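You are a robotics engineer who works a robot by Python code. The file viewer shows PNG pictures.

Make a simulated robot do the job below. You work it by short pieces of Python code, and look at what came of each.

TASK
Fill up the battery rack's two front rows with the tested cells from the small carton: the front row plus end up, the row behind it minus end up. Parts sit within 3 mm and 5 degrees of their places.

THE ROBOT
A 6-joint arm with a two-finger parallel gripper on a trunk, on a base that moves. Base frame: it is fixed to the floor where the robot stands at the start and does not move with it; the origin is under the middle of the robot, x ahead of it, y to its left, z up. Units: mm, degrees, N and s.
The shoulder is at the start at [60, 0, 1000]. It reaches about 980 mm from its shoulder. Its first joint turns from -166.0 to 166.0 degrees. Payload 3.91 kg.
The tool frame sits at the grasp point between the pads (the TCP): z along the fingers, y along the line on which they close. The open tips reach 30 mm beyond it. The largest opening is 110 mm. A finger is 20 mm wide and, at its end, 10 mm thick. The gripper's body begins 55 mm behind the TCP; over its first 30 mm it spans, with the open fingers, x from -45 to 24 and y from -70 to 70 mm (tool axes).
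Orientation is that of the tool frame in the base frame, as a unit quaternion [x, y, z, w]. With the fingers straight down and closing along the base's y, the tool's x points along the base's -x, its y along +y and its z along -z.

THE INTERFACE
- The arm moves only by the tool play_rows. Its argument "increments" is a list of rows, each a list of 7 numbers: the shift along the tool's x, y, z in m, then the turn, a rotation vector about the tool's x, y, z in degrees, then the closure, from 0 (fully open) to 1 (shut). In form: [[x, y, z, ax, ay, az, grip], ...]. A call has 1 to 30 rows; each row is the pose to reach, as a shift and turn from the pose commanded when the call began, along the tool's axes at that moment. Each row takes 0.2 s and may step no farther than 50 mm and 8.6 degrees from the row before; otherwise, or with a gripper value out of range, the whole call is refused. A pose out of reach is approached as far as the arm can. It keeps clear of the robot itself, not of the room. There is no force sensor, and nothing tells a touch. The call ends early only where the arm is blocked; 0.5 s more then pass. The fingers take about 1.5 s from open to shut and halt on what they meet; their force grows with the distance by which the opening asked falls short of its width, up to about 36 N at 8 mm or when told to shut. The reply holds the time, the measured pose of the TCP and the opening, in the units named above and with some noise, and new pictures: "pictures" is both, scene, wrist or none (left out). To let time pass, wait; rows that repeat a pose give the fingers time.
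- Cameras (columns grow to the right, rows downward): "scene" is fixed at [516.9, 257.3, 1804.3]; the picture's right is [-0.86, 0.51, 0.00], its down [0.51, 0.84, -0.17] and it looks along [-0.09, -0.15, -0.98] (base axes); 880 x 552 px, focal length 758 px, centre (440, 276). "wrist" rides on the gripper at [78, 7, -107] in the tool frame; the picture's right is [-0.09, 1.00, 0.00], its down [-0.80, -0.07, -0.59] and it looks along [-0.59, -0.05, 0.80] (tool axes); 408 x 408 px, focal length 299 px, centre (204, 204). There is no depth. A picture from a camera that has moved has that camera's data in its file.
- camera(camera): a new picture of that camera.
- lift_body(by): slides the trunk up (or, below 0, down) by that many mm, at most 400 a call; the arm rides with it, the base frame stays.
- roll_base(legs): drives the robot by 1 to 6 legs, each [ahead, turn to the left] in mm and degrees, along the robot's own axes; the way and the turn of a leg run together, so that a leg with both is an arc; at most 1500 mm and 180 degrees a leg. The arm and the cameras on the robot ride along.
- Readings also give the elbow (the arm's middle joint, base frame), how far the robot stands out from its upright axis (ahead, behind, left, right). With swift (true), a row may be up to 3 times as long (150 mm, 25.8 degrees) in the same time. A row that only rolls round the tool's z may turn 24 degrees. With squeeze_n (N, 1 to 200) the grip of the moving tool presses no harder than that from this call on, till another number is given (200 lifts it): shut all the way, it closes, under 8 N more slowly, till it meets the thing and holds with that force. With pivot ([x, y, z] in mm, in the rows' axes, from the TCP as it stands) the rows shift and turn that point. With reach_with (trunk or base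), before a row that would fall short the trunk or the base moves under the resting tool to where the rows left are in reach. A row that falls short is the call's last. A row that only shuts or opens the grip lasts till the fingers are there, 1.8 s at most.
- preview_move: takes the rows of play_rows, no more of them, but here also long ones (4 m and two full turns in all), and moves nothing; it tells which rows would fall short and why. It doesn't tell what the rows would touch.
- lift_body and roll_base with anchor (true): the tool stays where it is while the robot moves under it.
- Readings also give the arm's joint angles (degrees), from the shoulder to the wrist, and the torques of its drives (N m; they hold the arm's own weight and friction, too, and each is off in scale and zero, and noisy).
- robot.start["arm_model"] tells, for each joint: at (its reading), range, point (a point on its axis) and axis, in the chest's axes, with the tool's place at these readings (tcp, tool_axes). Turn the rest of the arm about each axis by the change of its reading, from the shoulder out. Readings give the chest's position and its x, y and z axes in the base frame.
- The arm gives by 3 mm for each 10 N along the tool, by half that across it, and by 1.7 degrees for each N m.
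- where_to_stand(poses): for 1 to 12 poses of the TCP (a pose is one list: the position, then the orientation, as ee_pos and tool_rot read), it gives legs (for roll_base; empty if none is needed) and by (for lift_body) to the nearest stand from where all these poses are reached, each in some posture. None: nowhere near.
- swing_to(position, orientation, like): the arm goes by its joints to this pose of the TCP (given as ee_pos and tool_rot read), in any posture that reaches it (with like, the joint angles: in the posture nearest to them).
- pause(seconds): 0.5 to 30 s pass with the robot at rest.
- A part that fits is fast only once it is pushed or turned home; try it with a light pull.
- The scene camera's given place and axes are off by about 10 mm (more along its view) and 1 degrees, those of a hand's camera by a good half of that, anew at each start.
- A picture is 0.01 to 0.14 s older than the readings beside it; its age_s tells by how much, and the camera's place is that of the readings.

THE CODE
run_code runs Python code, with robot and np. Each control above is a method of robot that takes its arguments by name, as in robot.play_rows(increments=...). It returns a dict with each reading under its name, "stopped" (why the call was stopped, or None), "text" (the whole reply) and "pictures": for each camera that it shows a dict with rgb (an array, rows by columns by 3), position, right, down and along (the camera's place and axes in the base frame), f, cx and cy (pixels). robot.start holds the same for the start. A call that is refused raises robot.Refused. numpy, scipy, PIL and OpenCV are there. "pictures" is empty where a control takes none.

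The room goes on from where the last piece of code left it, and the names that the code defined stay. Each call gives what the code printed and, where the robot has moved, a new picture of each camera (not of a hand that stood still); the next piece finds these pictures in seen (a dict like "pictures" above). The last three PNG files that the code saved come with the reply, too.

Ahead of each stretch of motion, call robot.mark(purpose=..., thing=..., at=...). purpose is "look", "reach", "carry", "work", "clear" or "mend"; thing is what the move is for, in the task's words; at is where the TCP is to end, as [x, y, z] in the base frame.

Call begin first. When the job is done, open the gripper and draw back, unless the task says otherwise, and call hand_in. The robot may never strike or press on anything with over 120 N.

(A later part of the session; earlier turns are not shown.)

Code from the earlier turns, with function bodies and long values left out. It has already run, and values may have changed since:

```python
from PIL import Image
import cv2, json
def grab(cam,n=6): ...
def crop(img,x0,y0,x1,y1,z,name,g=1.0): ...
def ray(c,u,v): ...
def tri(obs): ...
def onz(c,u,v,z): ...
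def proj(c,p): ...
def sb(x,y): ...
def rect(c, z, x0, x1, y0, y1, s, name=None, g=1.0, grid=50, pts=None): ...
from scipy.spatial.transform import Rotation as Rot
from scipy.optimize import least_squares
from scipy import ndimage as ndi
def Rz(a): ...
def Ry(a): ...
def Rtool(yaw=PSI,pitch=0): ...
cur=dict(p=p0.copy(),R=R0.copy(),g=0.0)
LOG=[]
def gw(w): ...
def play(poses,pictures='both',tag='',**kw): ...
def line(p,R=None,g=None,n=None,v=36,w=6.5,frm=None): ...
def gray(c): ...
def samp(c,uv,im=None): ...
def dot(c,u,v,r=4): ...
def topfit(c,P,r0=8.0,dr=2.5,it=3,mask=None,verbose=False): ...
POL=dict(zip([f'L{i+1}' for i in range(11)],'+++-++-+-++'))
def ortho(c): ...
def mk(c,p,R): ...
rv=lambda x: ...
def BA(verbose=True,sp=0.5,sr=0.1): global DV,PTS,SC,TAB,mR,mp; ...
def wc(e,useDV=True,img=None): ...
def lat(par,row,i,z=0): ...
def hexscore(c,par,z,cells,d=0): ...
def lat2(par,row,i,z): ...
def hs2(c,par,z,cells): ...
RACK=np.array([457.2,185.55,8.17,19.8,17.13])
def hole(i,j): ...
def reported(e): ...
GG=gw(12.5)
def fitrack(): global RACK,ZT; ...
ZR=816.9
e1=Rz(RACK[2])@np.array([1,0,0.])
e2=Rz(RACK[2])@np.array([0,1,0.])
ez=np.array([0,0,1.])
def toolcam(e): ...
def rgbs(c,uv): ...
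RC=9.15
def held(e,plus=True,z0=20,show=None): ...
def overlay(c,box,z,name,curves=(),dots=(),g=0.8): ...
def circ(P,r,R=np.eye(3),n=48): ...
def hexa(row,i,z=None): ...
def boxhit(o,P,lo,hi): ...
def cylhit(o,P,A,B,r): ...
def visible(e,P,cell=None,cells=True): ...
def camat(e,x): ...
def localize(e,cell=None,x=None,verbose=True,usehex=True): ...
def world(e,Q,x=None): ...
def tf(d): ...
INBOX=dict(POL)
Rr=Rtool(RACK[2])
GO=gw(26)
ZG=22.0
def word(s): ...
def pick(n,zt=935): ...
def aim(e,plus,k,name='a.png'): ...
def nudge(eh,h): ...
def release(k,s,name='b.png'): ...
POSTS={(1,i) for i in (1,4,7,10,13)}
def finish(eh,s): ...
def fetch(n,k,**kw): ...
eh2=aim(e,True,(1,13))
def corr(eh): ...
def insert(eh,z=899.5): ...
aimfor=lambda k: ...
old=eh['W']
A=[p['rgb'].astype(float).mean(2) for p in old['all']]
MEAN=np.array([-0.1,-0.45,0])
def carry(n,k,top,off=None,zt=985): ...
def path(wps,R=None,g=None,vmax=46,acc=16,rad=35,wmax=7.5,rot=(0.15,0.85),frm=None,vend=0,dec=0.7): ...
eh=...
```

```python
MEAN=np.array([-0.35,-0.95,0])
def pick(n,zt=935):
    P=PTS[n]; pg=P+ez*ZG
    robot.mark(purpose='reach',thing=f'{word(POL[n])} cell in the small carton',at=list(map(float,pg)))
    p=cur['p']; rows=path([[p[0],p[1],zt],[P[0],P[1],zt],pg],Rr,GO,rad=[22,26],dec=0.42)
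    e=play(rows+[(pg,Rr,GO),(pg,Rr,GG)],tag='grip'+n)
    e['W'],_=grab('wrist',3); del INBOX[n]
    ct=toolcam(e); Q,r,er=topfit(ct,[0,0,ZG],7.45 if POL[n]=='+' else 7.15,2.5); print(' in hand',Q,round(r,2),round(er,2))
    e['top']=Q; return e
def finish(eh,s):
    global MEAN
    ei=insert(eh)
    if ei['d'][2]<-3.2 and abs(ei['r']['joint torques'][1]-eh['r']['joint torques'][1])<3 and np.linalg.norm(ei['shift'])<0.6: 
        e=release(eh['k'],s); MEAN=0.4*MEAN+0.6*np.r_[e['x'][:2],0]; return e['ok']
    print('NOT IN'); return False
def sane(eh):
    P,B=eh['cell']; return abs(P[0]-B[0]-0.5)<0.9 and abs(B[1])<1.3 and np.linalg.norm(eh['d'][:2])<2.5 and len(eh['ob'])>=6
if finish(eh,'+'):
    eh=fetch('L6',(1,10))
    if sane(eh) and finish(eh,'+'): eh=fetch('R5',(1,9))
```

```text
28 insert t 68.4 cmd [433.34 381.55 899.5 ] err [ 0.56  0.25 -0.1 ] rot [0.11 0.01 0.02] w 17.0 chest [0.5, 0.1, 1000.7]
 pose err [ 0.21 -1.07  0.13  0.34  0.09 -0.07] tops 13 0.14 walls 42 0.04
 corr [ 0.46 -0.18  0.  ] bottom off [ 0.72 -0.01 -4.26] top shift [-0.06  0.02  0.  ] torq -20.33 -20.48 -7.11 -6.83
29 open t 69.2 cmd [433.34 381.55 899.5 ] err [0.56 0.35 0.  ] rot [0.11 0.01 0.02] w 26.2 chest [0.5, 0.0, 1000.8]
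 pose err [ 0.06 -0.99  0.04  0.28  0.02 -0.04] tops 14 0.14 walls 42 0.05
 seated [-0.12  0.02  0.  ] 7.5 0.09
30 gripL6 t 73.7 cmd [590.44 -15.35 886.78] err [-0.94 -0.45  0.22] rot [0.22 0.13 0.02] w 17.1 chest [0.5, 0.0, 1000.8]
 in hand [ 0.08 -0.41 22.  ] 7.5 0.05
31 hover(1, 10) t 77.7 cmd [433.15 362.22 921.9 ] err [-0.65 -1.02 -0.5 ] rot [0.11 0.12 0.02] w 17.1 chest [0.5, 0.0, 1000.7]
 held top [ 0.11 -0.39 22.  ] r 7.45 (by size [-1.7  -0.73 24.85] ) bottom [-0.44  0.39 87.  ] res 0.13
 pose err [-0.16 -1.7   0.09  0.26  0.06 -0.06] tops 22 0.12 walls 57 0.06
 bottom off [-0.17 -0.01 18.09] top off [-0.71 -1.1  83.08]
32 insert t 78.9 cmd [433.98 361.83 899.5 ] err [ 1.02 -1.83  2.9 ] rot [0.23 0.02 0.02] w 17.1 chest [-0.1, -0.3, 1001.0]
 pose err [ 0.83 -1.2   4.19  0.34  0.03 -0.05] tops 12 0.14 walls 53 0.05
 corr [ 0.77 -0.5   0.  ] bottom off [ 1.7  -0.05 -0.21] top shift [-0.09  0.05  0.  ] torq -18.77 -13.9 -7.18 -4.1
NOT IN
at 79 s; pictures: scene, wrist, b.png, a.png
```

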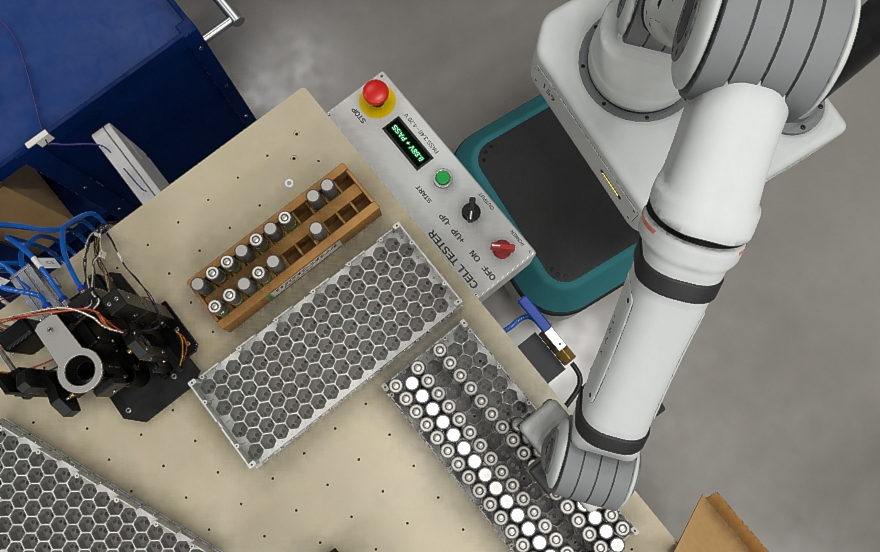

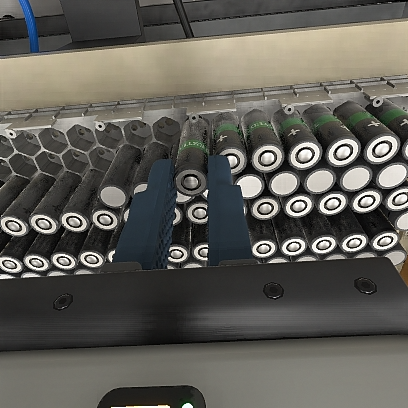

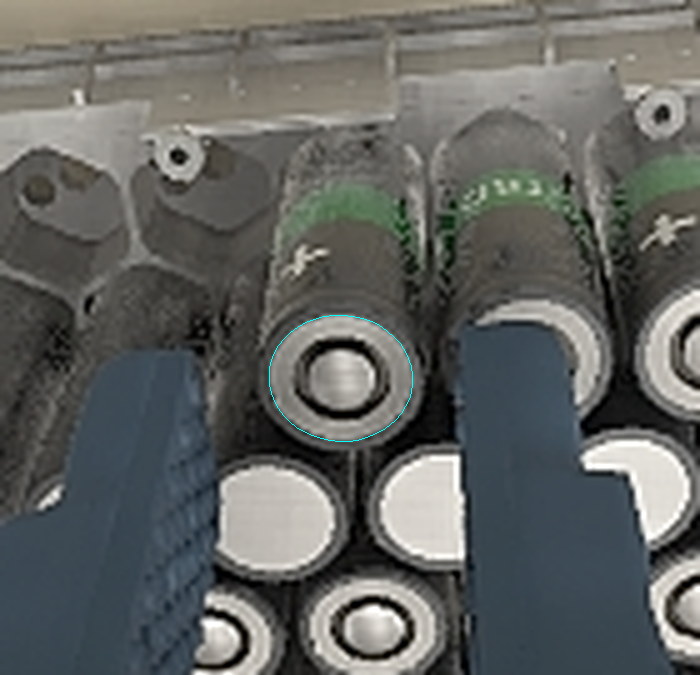

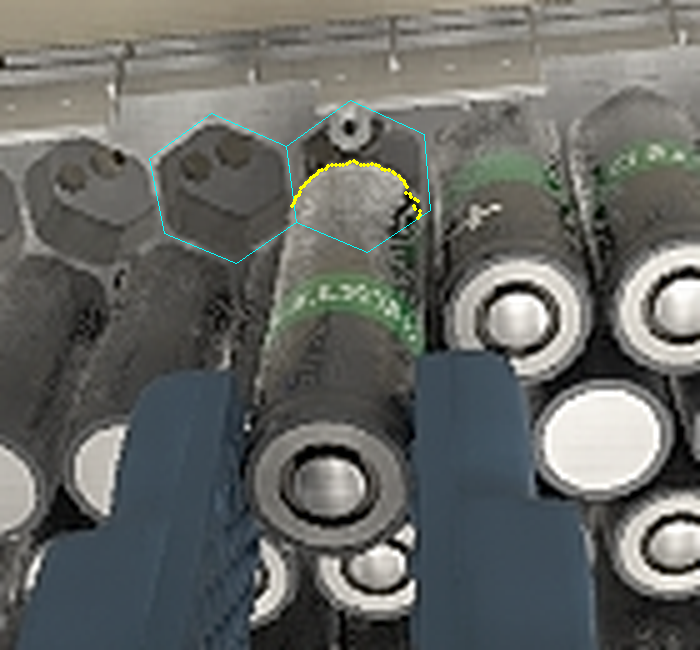

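```python
ei=LOG[-1]
robot.mark(purpose='mend',thing='plus-up cell caught on the pocket rim',at=[432.9,361.8,899.5])
p=cur['p'].copy(); q=p-e1*1.0
rows=[(p+ez*3,Rr,GG),(p+ez*5.5-e1*0.5,Rr,GG),(q+ez*6,Rr,GG)]
e=play(rows,tag='ease'); eh2=aim(e,True,(1,10))
```

```text
33 ease t 79.8 cmd [432.99 361.7  905.5 ] err [-0.49 -2.   -0.5 ] rot [0.22 0.13 0.14] w 17.1 chest [0.4, 0.0, 1000.7]
 held top [-0.04 -0.33 22.  ] r 7.48 (by size [-1.59 -0.62 24.44] ) bottom [-0.67  0.08 87.  ] res 0.21
 pose err [ 0.39 -1.31 -0.31  0.3   0.05 -0.04] tops 17 0.13 walls 53 0.06
 bottom off [ 0.46 -0.46  1.29] top off [-0.17 -1.22 66.29]
at 80 s; pictures: scene, wrist, a.png
```

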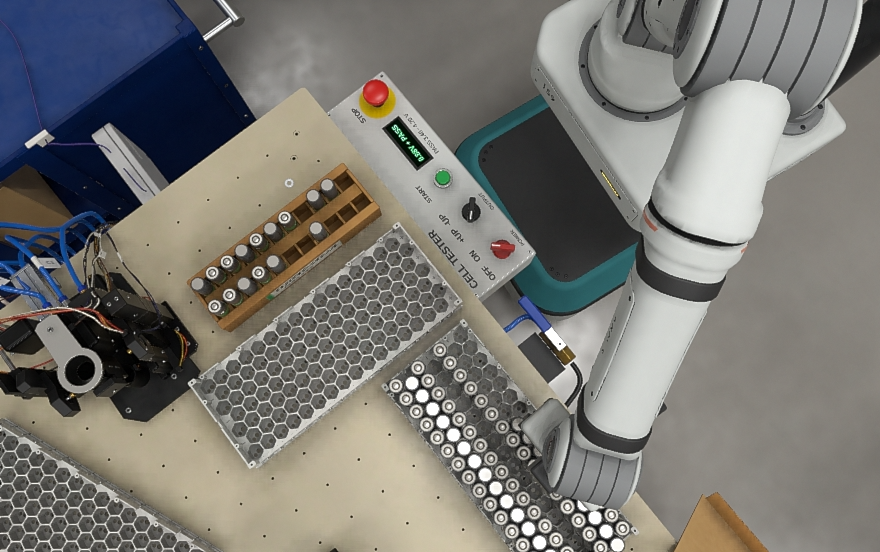

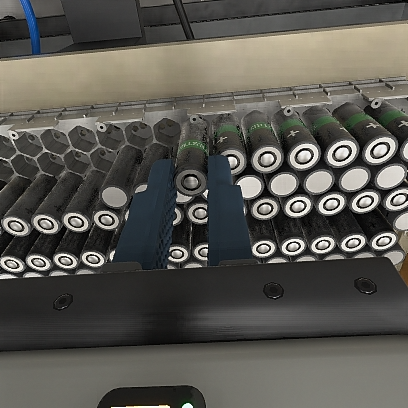

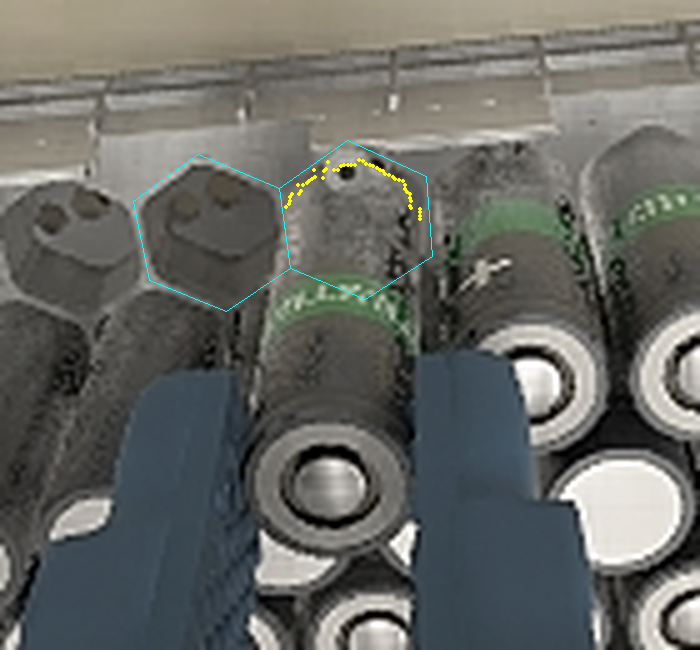

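```python
aimfor=lambda k:0.1*e1-0.05*e2
MEAN=np.array([0.3,-1.15,0])
eh2['d']=eh2['d']+0.15*e2
print(finish(eh2,'+'))
```

```text
34 insert t 81.0 cmd [432.66 361.8  899.5 ] err [ 0.04 -0.6  -1.5 ] rot [ 0.23  0.02 -0.1 ] w 17.1 chest [0.6, 0.1, 1000.7]
 pose err [ 0.09 -1.27  0.15  0.51 -0.03 -0.05] tops 12 0.14 walls 54 0.05
 corr [-0.31  0.15  0.  ] bottom off [ 0.01  0.06 -4.24] top shift [0.04 0.01 0.  ] torq -19.44 -18.24 -7.19 -6.58
35 open t 81.7 cmd [432.66 361.8  899.5 ] err [ 0.14 -0.4  -1.6 ] rot [ 0.11  0.01 -0.1 ] w 26.1 chest [0.5, 0.0, 1000.7]
 pose err [ 0.2  -1.1  -0.01  0.37  0.02 -0.07] tops 13 0.13 walls 54 0.05
 seated [-0.1  -0.01  0.  ] 7.47 0.1
True
at 82 s; pictures: scene, wrist, b.png
```

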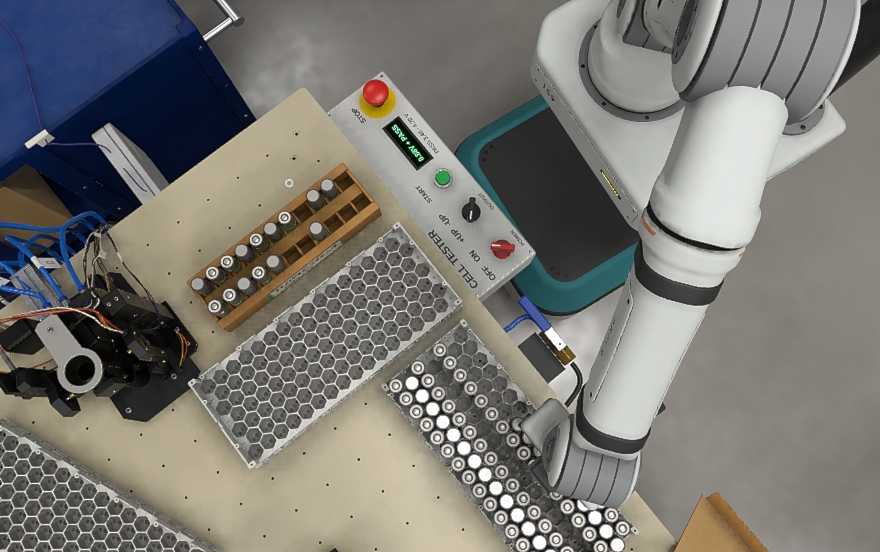

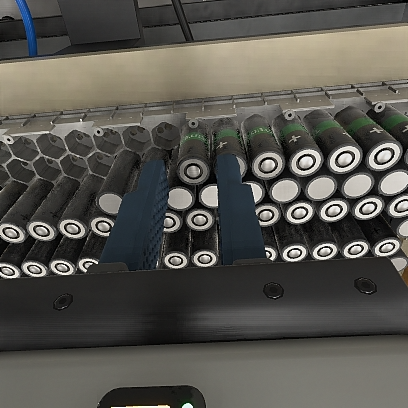

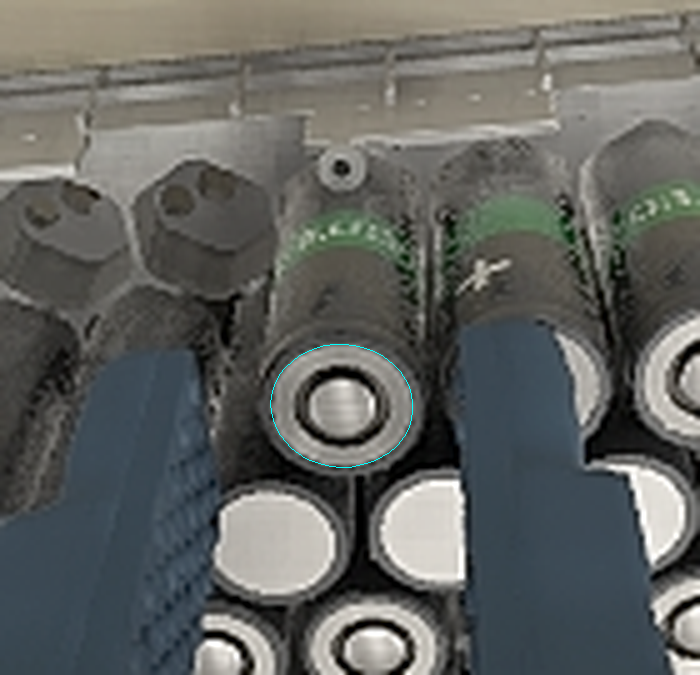

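```python
aimfor=lambda k:0.0*e1-0.05*e2
eh=fetch('R5',(1,9))
if sane(eh) and finish(eh,'+'):
    eh=fetch('R7',(1,8))
    if sane(eh) and finish(eh,'+'): eh=fetch('L8',(1,7))
```

```text
36 gripR5 t 86.2 cmd [572.76 -53.91 886.78] err [ 0.14 -0.49 -0.38] rot [ 0.11  0.01 -0.1 ] w 17.0 chest [0.6, 0.0, 1000.7]
 in hand [-0.34 -0.39 22.  ] 7.54 0.05
37 hover(1, 9) t 90.3 cmd [435.15 342.7  910.4 ] err [-0.05  0.4  -0.7 ] rot [ 0.12 -0.11 -0.1 ] w 17.0 chest [0.6, 0.1, 1000.7]
 held top [-0.3  -0.38 22.  ] r 7.53 (by size [-1.31 -0.57 23.59] ) bottom [-1.03 -0.58 87.  ] res 0.1
 pose err [-0.13 -0.39  0.19  0.21 -0.04 -0.03] tops 20 0.14 walls 63 0.05
 bottom off [0.02 0.4  6.69] top off [-0.79  0.37 71.69]
38 insert t 91.6 cmd [434.95 342.72 899.5 ] err [ 0.35 -0.02  3.  ] rot [ 0.12 -0.11 -0.1 ] w 17.0 chest [0.1, -0.2, 1000.8]
 pose err [ 0.17 -0.64  3.49  0.22  0.07 -0.05] tops 12 0.15 walls 62 0.06
 corr [-0.19  0.05  0.  ] bottom off [-0.07  0.2  -0.91] top shift [-0.2  -0.02  0.  ] torq -19.02 -15.25 -7.18 -4.79
NOT IN
at 92 s; pictures: scene, wrist, a.png
```

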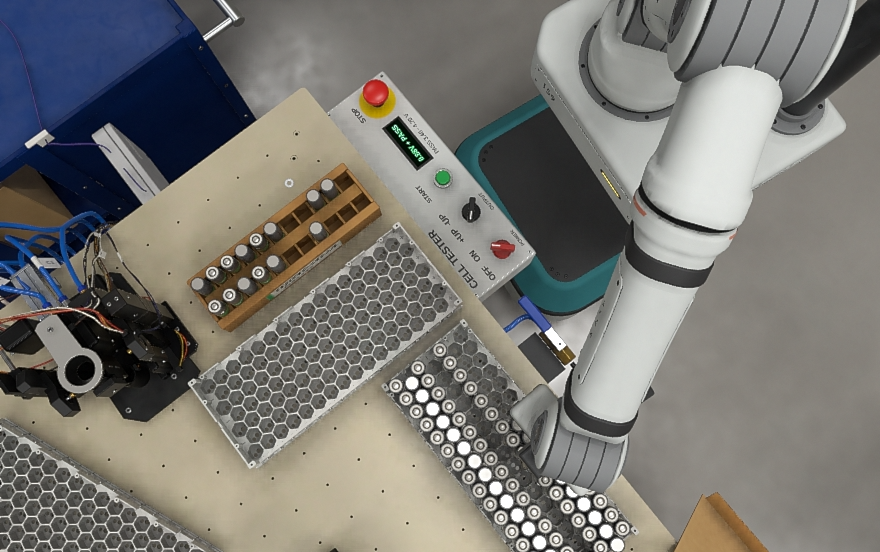

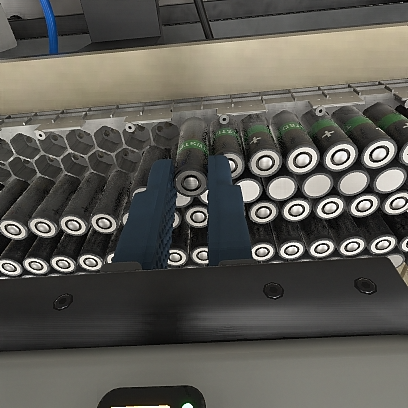

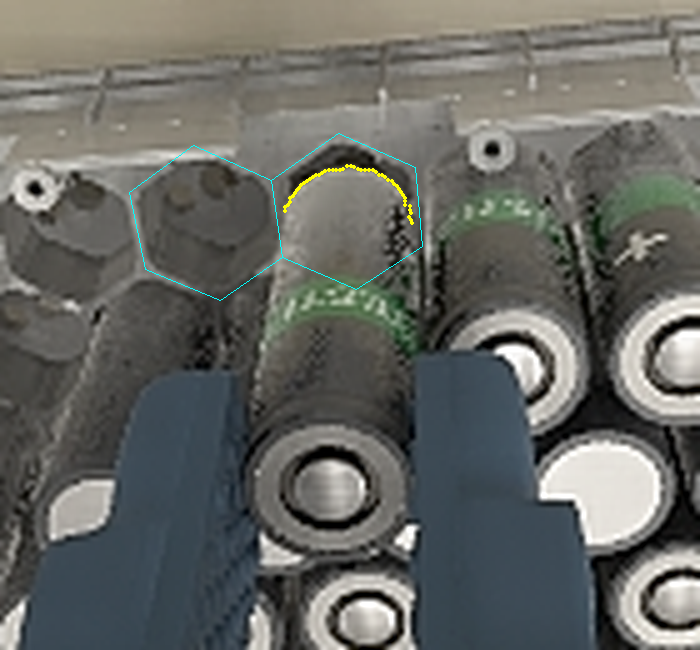

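```python
ei=LOG[-1]; ei['W'],_=grab('wrist',12)
ims=[]
for e in (LOG[37],ei,LOG[28]):
    c=camat(e,e['x']); ims.append(overlay(e['W'],(168,100,222,154),9,None,[(proj(c,hexa(*e['k'])),'cyan')],g=0.9))
I=Image.new('RGB',(486*3,486)); [I.paste(m,(486*i,0)) for i,m in enumerate(ims)]; I.save('a.png')
held(ei,True,ZG)
```

```text
held top [-0.49 -0.41 22.  ] r 7.48 (by size [-2.03 -0.7  24.4 ] ) bottom [ 0.15 -0.8  87.  ] res 0.13
at 92 s; pictures: a.png
```

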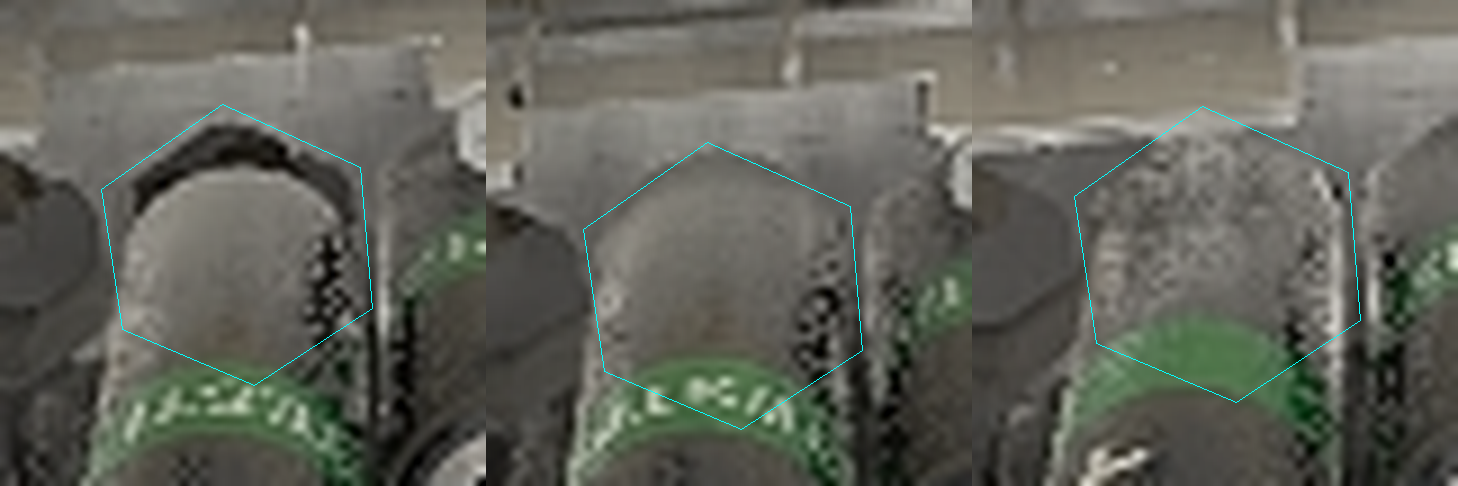

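```python
aimfor=lambda k:0.55*e1-0.05*e2
def check(eh,e):
    k=eh['k']; e['W'],_=grab('wrist',4)
    P,B=eh['cell']; x=localize(e,(P,B),x=np.r_[MEAN,eh['x'][3:]]); e['d']=world(e,B)-lat(RACK,*k,ZR); e['cell']=eh['cell']; e['k']=k
    Q,r,er=topfit(toolcam(e),P,7.3,1.2); e['shift']=Q-P
    print(' bottom off',tf(e['d']),'top shift',Q-P,'torq',eh['r']['joint torques'][1],e['r']['joint torques'][1]); return e
def rel(eh,s):
    global MEAN
    e=release(eh['k'],s); MEAN=0.4*MEAN+0.6*np.r_[e['x'][:2],0]; return e['ok']
def mend(eh,c):
    robot.mark(purpose='mend',thing='cell caught on the pocket rim',at=list(map(float,cur['p']+c)))
    p=cur['p'].copy(); R=cur['R']
    rows=[(p+ez*3+c*0.4,R,GG),(p+ez*4+c,R,GG),(p+ez*3+c,R,GG),(p+ez*1.2+c,R,GG),(p+c,R,GG)]
    return check(eh,play(rows,tag='mend'))
em=mend(eh,0.8*e1-0.2*e2)
if em['d'][2]<-3.2: print(rel(eh,'+'))
```

```text
39 mend t 92.8 cmd [435.77 342.63 899.5 ] err [1.43 0.37 2.4 ] rot [ 0.12 -0.11 -0.1 ] w 17.0 chest [0.2, -0.2, 1000.9]
 pose err [-0.02 -0.91  3.47  0.21  0.06 -0.02] tops 12 0.15 walls 62 0.06
 bottom off [ 0.52 -0.25 -0.93] top shift [-0.22 -0.05  0.  ] torq -19.02 -14.61
at 93 s; pictures: scene, wrist
```

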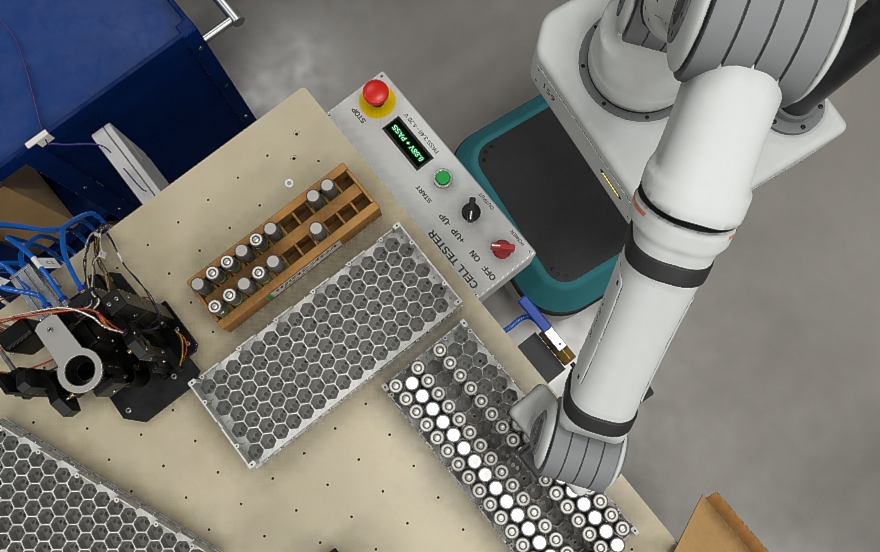

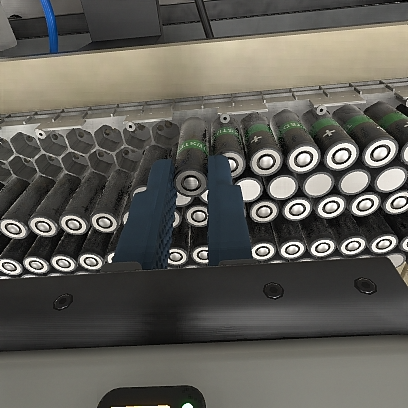

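```python
em['W'],_=grab('wrist',16)
def shiftreg(a,b,box):
    x0,y0,x1,y1=box; yy,xx=np.mgrid[y0:y1,x0:x1]+.5; uv=np.stack([xx,yy],-1)
    def ft(c,uv):
        I=rgbs(c,uv); F=I[...,1]-0.5*(I[...,0]+I[...,2]); return (F-F.mean())/F.std()
    A=ft(a,uv); return least_squares(lambda s:(ft(b,uv+s)-A).ravel(),[0.05,0.05],diff_step=None,x_scale=1).x
for k in (38,39): print(k,shiftreg(LOG[37]['W'],LOG[k]['W'],(183,136,204,156)))
ims=[]
for e in (LOG[37],LOG[38],LOG[39]):
    c=camat(e,e['x']); ct=toolcam(e); ims.append(overlay(e['W'],(170,104,218,200),10,None,[(proj(ct,circ(LOG[37]['cell'][1],RC)),'red')] if e is LOG[37] else [],g=1.0))
I=Image.new('RGB',(480*3,960)); [I.paste(m,(480*i,0)) for i,m in enumerate(ims)]; I.save('a.png')
e=LOG[35]; c=camat(e,e['x']); C=lat(RACK,1,9,0)
rect(c,ZR,C[0]-22,C[0]+22,C[1]-36,C[1]+18,18,'b.png',grid=0,pts=np.r_[circ(C,9.1),hexa(1,9)])
```

```text
38 [-0.31 -0.47]
39 [-0.32 -0.51]
at 93 s; pictures: a.png, b.png
```

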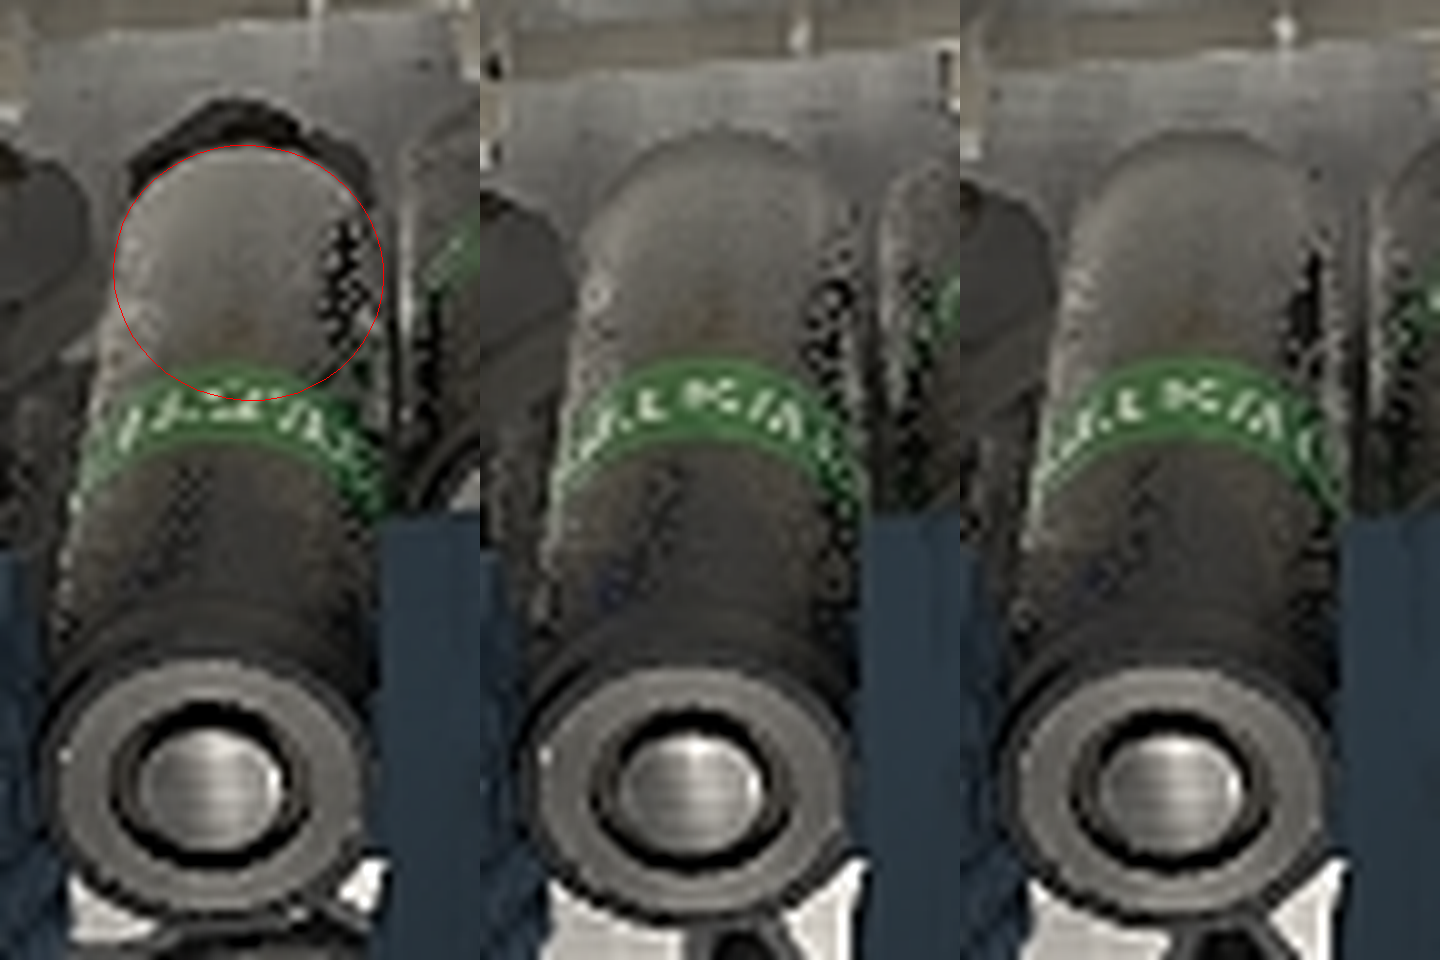

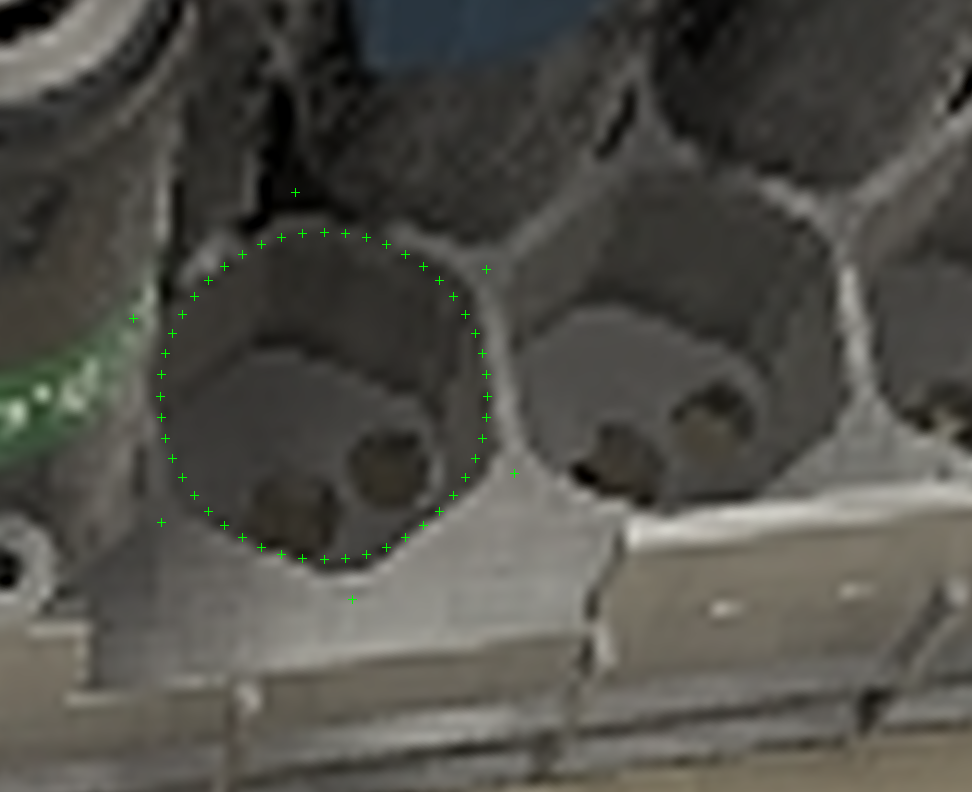

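```python
robot.mark(purpose='mend',thing='plus-up cell caught on the pocket rim',at=[437.0,343.2,899.5])
p=cur['p'].copy(); c_=1.3*e1+0.4*e2
e=play([(p+ez*3.5,Rr,GG),(p+ez*6.5+c_*0.6,Rr,GG),(p+ez*7+c_,Rr,GG)],tag='ease'); eh2=aim(e,True,(1,9))
```

```text
40 ease t 93.7 cmd [437.   343.21 906.5 ] err [ 0.8   0.09 -0.9 ] rot [ 0.12 -0.11 -0.1 ] w 17.0 chest [0.6, 0.0, 1000.7]
 held top [-0.58 -0.41 22.  ] r 7.45 (by size [-2.45 -0.75 24.91] ) bottom [ 0.59 -0.67 87.  ] res 0.1
 pose err [ 0.12 -0.45 -0.07  0.22 -0.09 -0.03] tops 19 0.14 walls 63 0.05
 bottom off [0.62 0.46 2.52] top off [ 1.66  0.5  67.53]
at 94 s; pictures: scene, wrist, a.png
```

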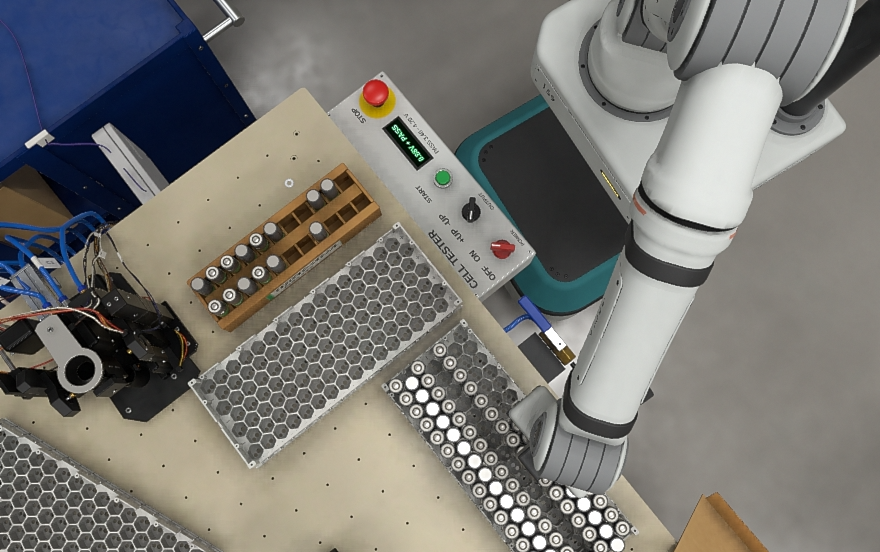

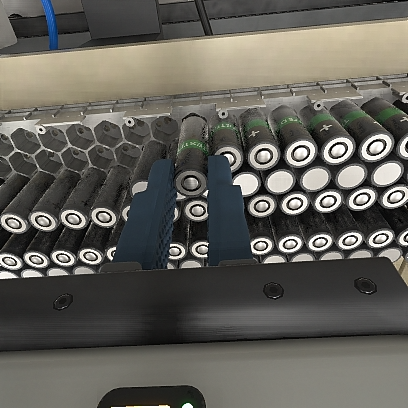

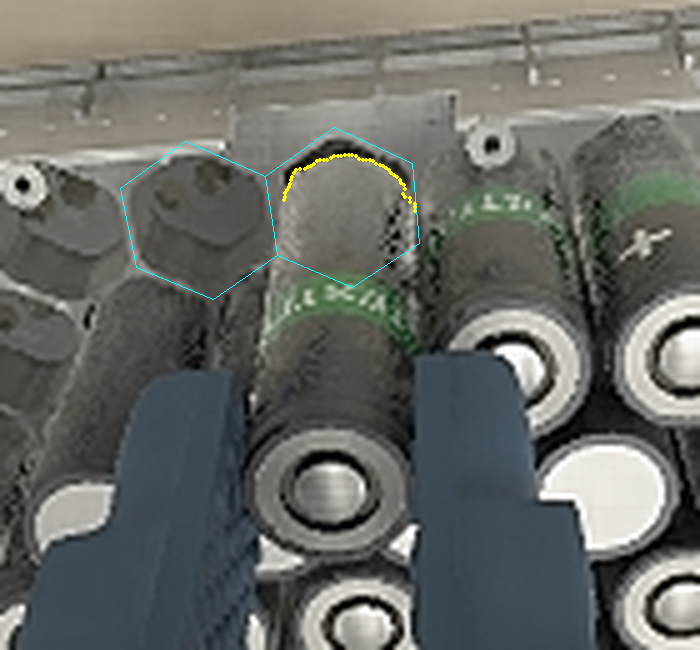

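```python
aimfor=lambda k:0.6*e1-0.0*e2
MEAN=np.array([0.12,-0.6,0])
print(finish(eh2,'+'))
```

```text
41 insert t 94.8 cmd [437.04 342.84 899.5 ] err [ 0.86  0.26 -0.1 ] rot [-0.01  0.11  0.02] w 17.0 chest [0.5, 0.1, 1000.8]
 pose err [ 0.56 -0.37  0.35  0.14  0.15 -0.01] tops 12 0.14 walls 61 0.05
 corr [-0.01 -0.37  0.  ] bottom off [ 0.68  0.06 -4.05] top shift [0.   0.01 0.  ] torq -19.15 -19.36 -7.33 -6.77
42 open t 95.5 cmd [437.04 342.84 899.5 ] err [0.86 0.26 0.  ] rot [0.   0.   0.02] w 26.1 chest [0.5, 0.0, 1000.7]
 pose err [ 0.51 -0.43  0.07  0.18  0.04 -0.02] tops 13 0.13 walls 61 0.05
 seated [0.04 0.02 0.  ] 7.46 0.09
True
at 96 s; pictures: scene, wrist, b.png
```

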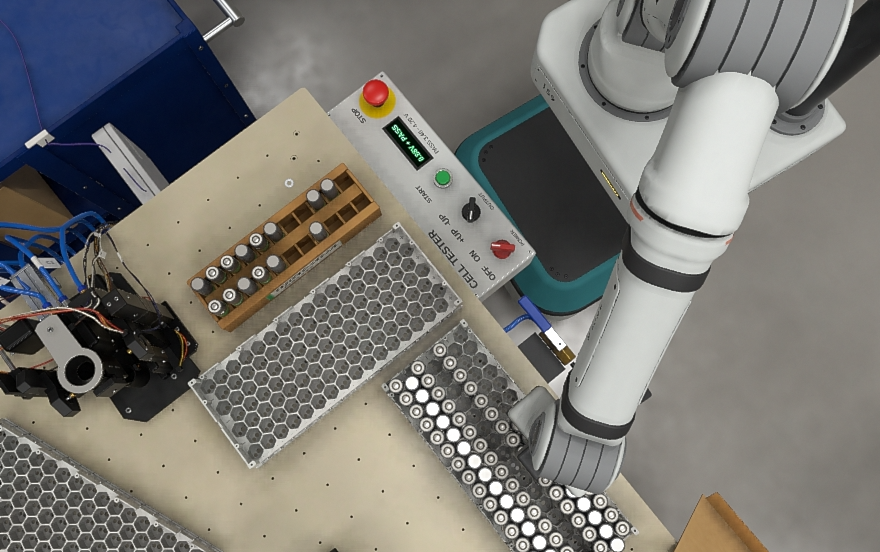

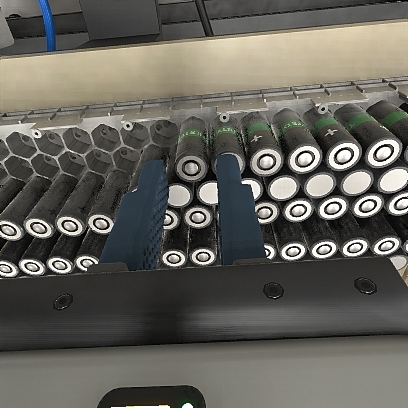

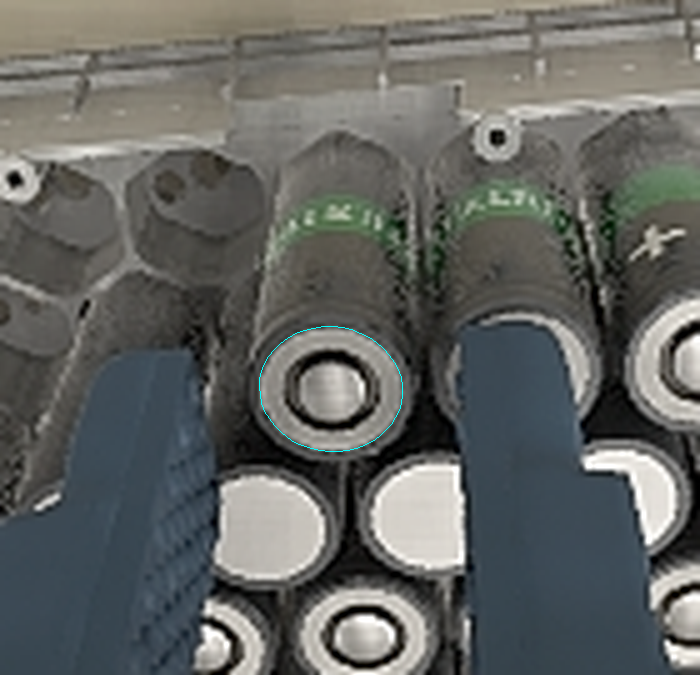

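```python
MEAN=np.array([0.25,-0.55,0])
aimfor=lambda k:(0.4 if k in POSTS else 0.5)*e1-0.03*e2
def insert(eh,z=899.5):
    k=eh['k']; c=corr(eh)
    p0_=cur['p'].copy(); rows=[]; D=p0_[2]-z
    prof=((0.8,1,1,1),(0.12,0.4,0.72,1)) if D<16 else ((0.8,1,1,1,1,1),(0.06,0.25,0.52,0.73,0.88,1))
    for t,s in zip(*prof):
        q=p0_+c*t; q[2]=p0_[2]-D*s; rows.append((q,cur['R'],cur['g']))
    print(' corr',tf(c)); return check(eh,play(rows,tag='insert'))
def carry(n,k,top,off=None,zt=985):
    tgt=lat(RACK,*k,ZR); B=np.array([top[0]-0.55,0.0,ZG+65])
    hv=tgt+ez*(17 if k in POSTS else 6)-Rr@B-MEAN+0.3*e1
    if off is None: off=-e1*2-e2*2
    robot.mark(purpose='carry',thing=f'{word(POL[n])} cell to the {"front" if k[0]==1 else "second"} row of the battery rack',at=[*map(float,hv[:2]),899.5])
    p=cur['p']; a=hv+off; a[2]=ZR+87+(38 if k in POSTS else 32)
    rows=path([[p[0],p[1],zt],[a[0],a[1],zt],a,hv],Rr,rad=[30,30,8],dec=0.35)
    e=play(rows,tag=f'hover{k}')
    return aim(e,POL[n]=='+',k)
eh=fetch('R7',(1,8))
if sane(eh) and finish(eh,'+'): eh=fetch('L8',(1,7))
```

```text
43 gripR7 t 99.9 cmd [617.45 -48.04 886.78] err [ 0.25 -0.86 -0.98] rot [-0.01  0.11  0.02] w 17.2 chest [0.6, 0.0, 1000.7]
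 in hand [-0.21 -0.46 22.  ] 7.54 0.05
44 hover(1, 8) t 104.1 cmd [438.26 322.66 909.9 ] err [-0.46  0.64 -2.1 ] rot [-0.01  0.11  0.02] w 17.1 chest [0.5, 0.1, 1000.7]
 held top [-0.24 -0.46 22.  ] r 7.54 (by size [-1.15 -0.63 23.42] ) bottom [ 1.23  0.64 87.  ] res 0.15
 pose err [-0.33 -0.62 -0.47  0.15  0.1   0.01] tops 20 0.12 walls 69 0.06
 bottom off [-2.4   0.9   5.53] top off [-0.84 -0.39 70.52]
at 104 s; pictures: scene, wrist, a.png
```

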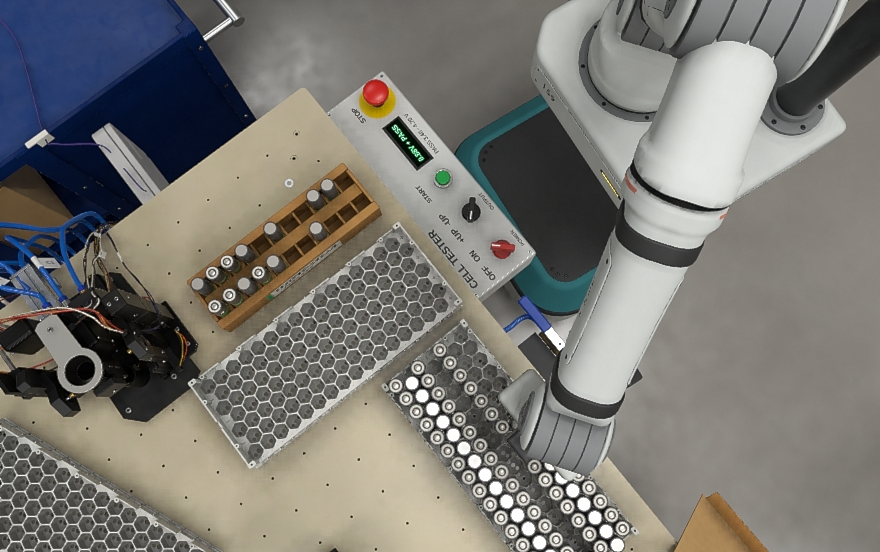

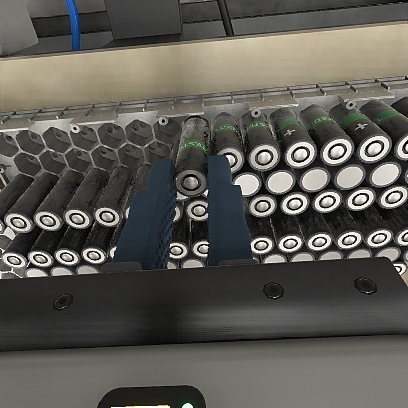

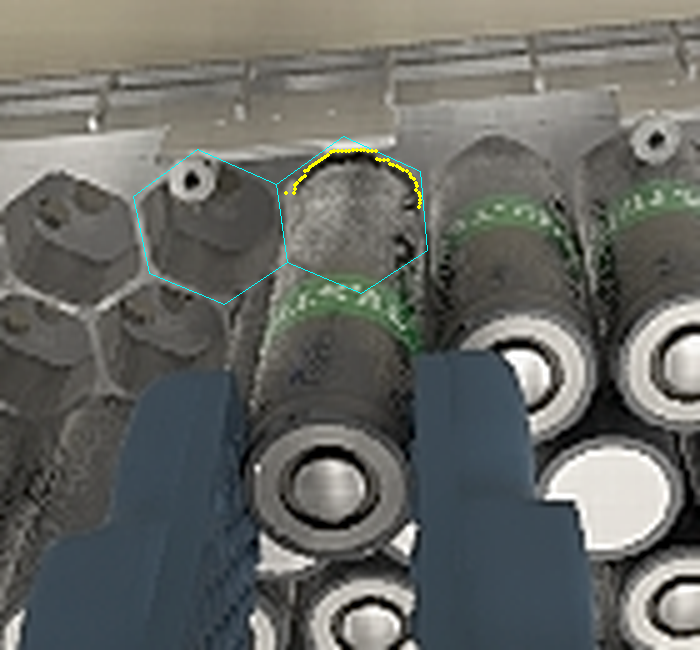

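```python
def band(e,P,zs,R=np.eye(3)):
    """fit both edges of the green band (radius RC) at tool heights zs; returns mean centre xy"""
    ct=toolcam(e); out=[]
    for z,sg in zip(zs,(-1,1)):
        B=np.array([P[0],P[1],z]); a=np.radians(np.linspace(-60,60,41))+np.arctan2(mp[1],mp[0]); D=np.stack([np.cos(a),np.sin(a),0*a],1)
        for dr in (1.8,1.0):
            rs=np.arange(RC-dr,RC+dr,0.05); I=rgbs(ct,proj(ct,B+D[:,None]*rs[None,:,None])); F=I[...,1]-0.5*(I[...,0]+I[...,2])
            G=-sg*ndi.gaussian_filter1d(F,7,axis=1,order=1,mode='nearest'); j=G.argmax(1); E=D[:,:2]*rs[j][:,None]
            f=least_squares(lambda x:np.hypot(*(E-x).T)-RC,[0,0],loss='cauchy',f_scale=.15); B[:2]+=f.x
        out.append(B[:2])
    return np.array(out)
def held(e,plus=True,z0=22,verbose=True):
    ct=toolcam(e); r0=7.48 if plus else 7.15; P=np.array([0,0,z0*1.])
    P,r,er=topfit(ct,P,r0,2.5); P,r,er=topfit(ct,P,r0,1.0)
    B=np.array([P[0]-0.6,0.0,z0+65.]); a=np.radians(np.linspace(-70,70,51))+np.arctan2(mp[1],mp[0]); D=np.stack([np.cos(a),np.sin(a),0*a],1)
    for dr in (1.6,1.0,0.8):
        rs=np.arange(RC-dr,RC+dr,0.05); I=rgbs(ct,proj(ct,B+D[:,None]*rs[None,:,None])).mean(2)
        G=-ndi.gaussian_filter1d(I,6,axis=1,order=1,mode='nearest'); j=G.argmax(1); ok=G.max(1)>0.3*np.median(G.max(1))
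        E=(D[:,:2]*rs[j][:,None])[ok]
        f=least_squares(lambda x:np.hypot(*(E-x).T)-RC,[0,0],loss='cauchy',f_scale=.15); pts=B+np.c_[E,0*E[:,0]]; B[:2]+=f.x
    if verbose: print(' held top',P,'r',round(r,2),'bottom',B,'res',np.median(abs(f.fun)).round(2))
    return P,B,pts
for i,e in enumerate(LOG):
    if e['tag'].startswith(('hover(','nudge','ease','pastpost')):
        P,B,_=held(e,verbose=False); b=band(e,P,(49,57)); ex=P[:2]+(b.mean(0)-P[:2])*65/31
        print(i,e['tag'],'top',P[:2],'B',B[:2],'old',e['cell'][1][:2],'band',b.ravel(),'ex-B',ex-B[:2])
```

```text
9 hover(1, 15) top [ 0.1  -0.32] B [-0.61  0.12] old [-0.61  0.11] band [-2.56 -0.71 -2.04 -0.59] ex-B [-4.33 -1.13]
10 nudge top [ 0.08 -0.32] B [-0.58  0.07] old [-0.58  0.08] band [-2.58 -0.71 -2.05 -0.58] ex-B [-4.37 -1.08]
14 hover(1, 14) top [ 0.2  -0.33] B [-0.46  0.48] old [-0.47  0.44] band [-2.42 -0.51 -1.93 -0.46] ex-B [-4.33 -1.15]
18 hover(1, 13) top [-0.21 -0.31] B [-0.46 -0.5 ] old [-0.46 -0.53] band [-2.71 -0.51 -2.14 -0.72] ex-B [-4.4  -0.45]
19 pastpost top [-0.17 -0.34] B [-0.42 -0.46] old [-0.41 -0.51] band [-2.74 -0.72 -2.14 -0.77] ex-B [-4.51 -0.74]
23 hover(1, 12) top [ 0.52 -0.42] B [0.21 0.32] old [0.21 0.3 ] band [ 0.17 -0.03 -1.42 -0.43] ex-B [-2.08 -0.35]
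27 hover(1, 11) top [ 2.55 -0.3 ] B [1.99 0.42] old [1.98 0.4 ] band [-0.09 -0.65  0.43 -0.46] ex-B [-4.43 -1.26]
31 hover(1, 10) top [ 0.11 -0.4 ] B [-0.4   0.46] old [-0.44  0.39] band [-0.2   0.13 -1.93 -0.28] ex-B [-1.96 -0.17]
33 ease top [-0.03 -0.33] B [-0.71  0.07] old [-0.67  0.08] band [-0.25 -0.24 -1.99 -0.63] ex-B [-1.61 -0.62]
37 hover(1, 9) top [-0.3  -0.38] B [-1.01 -0.54] old [-1.03 -0.58] band [-0.75 -0.27 -2.36 -0.69] ex-B [-1.92 -0.05]
40 ease top [-0.58 -0.41] B [ 0.59 -0.68] old [ 0.59 -0.67] band [-0.23 -0.36 -1.96 -0.83] ex-B [-2.25 -0.11]
44 hover(1, 8) top [-0.25 -0.46] B [-0.49  0.26] old [1.23 0.64] band [-0.34 -0.22 -2.14 -0.43] ex-B [-1.83 -0.45]
at 104 s; pictures: none, as the robot has not moved
```

```python
eh=aim(eh,True,(1,8),'c.png')
if sane(eh) and finish(eh,'+'): eh=fetch('L8',(1,7))
```

```text
held top [-0.24 -0.46 22.  ] r 7.53 bottom [-0.49  0.24 87.  ] res 0.1
 pose err [-0.33 -0.63 -0.47  0.15  0.11  0.01] tops 20 0.12 walls 69 0.06
 bottom off [-0.68  0.5   5.53] top off [-0.83 -0.39 70.53]
 corr [ 0.8  -0.52  0.  ]
45 insert t 105.3 cmd [439.13 322.26 899.5 ] err [ 0.37 -0.36  0.6 ] rot [-0.01  0.11  0.02] w 17.1 chest [0.5, 0.1, 1000.7]
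 pose err [ 0.63 -0.62  0.92  0.23  0.2   0.01] tops 12 0.13 walls 67 0.06
 bottom off [ 0.94 -0.01 -3.47] top shift [-0.02  0.02  0.  ] torq -17.96 -18.6
46 open t 106.1 cmd [439.13 322.26 899.5 ] err [ 0.47 -0.26  0.4 ] rot [-0.01  0.11  0.02] w 26.3 chest [0.5, 0.0, 1000.7]
 pose err [ 0.74 -0.47  0.52  0.2   0.19 -0.  ] tops 13 0.13 walls 65 0.04
 seated [-0.02 -0.06  0.  ] 7.49 0.08
47 gripL8 t 109.9 cmd [635.07  -9.41 886.78] err [-0.67 -0.89  0.42] rot [-0.01  0.11  0.02] w 17.3 chest [0.5, 0.0, 1000.8]
 in hand [-0.25 -0.38 22.  ] 7.5 0.05
48 hover(1, 7) t 114.0 cmd [440.69 302.99 920.9 ] err [-0.09  0.51 -0.7 ] rot [-0.01  0.11  0.02] w 17.1 chest [0.5, 0.0, 1000.7]
 held top [-0.29 -0.34 22.  ] r 7.51 bottom [-0.74  0.32 87.  ] res 0.1
 pose err [ 0.52  0.58  0.69  0.1   0.14 -0.04] tops 21 0.12 walls 59 0.08
 bottom off [ 0.18  1.58 17.69] top off [-0.13  0.78 82.69]
at 114 s; pictures: scene, wrist, c.png, b.png, a.png
```

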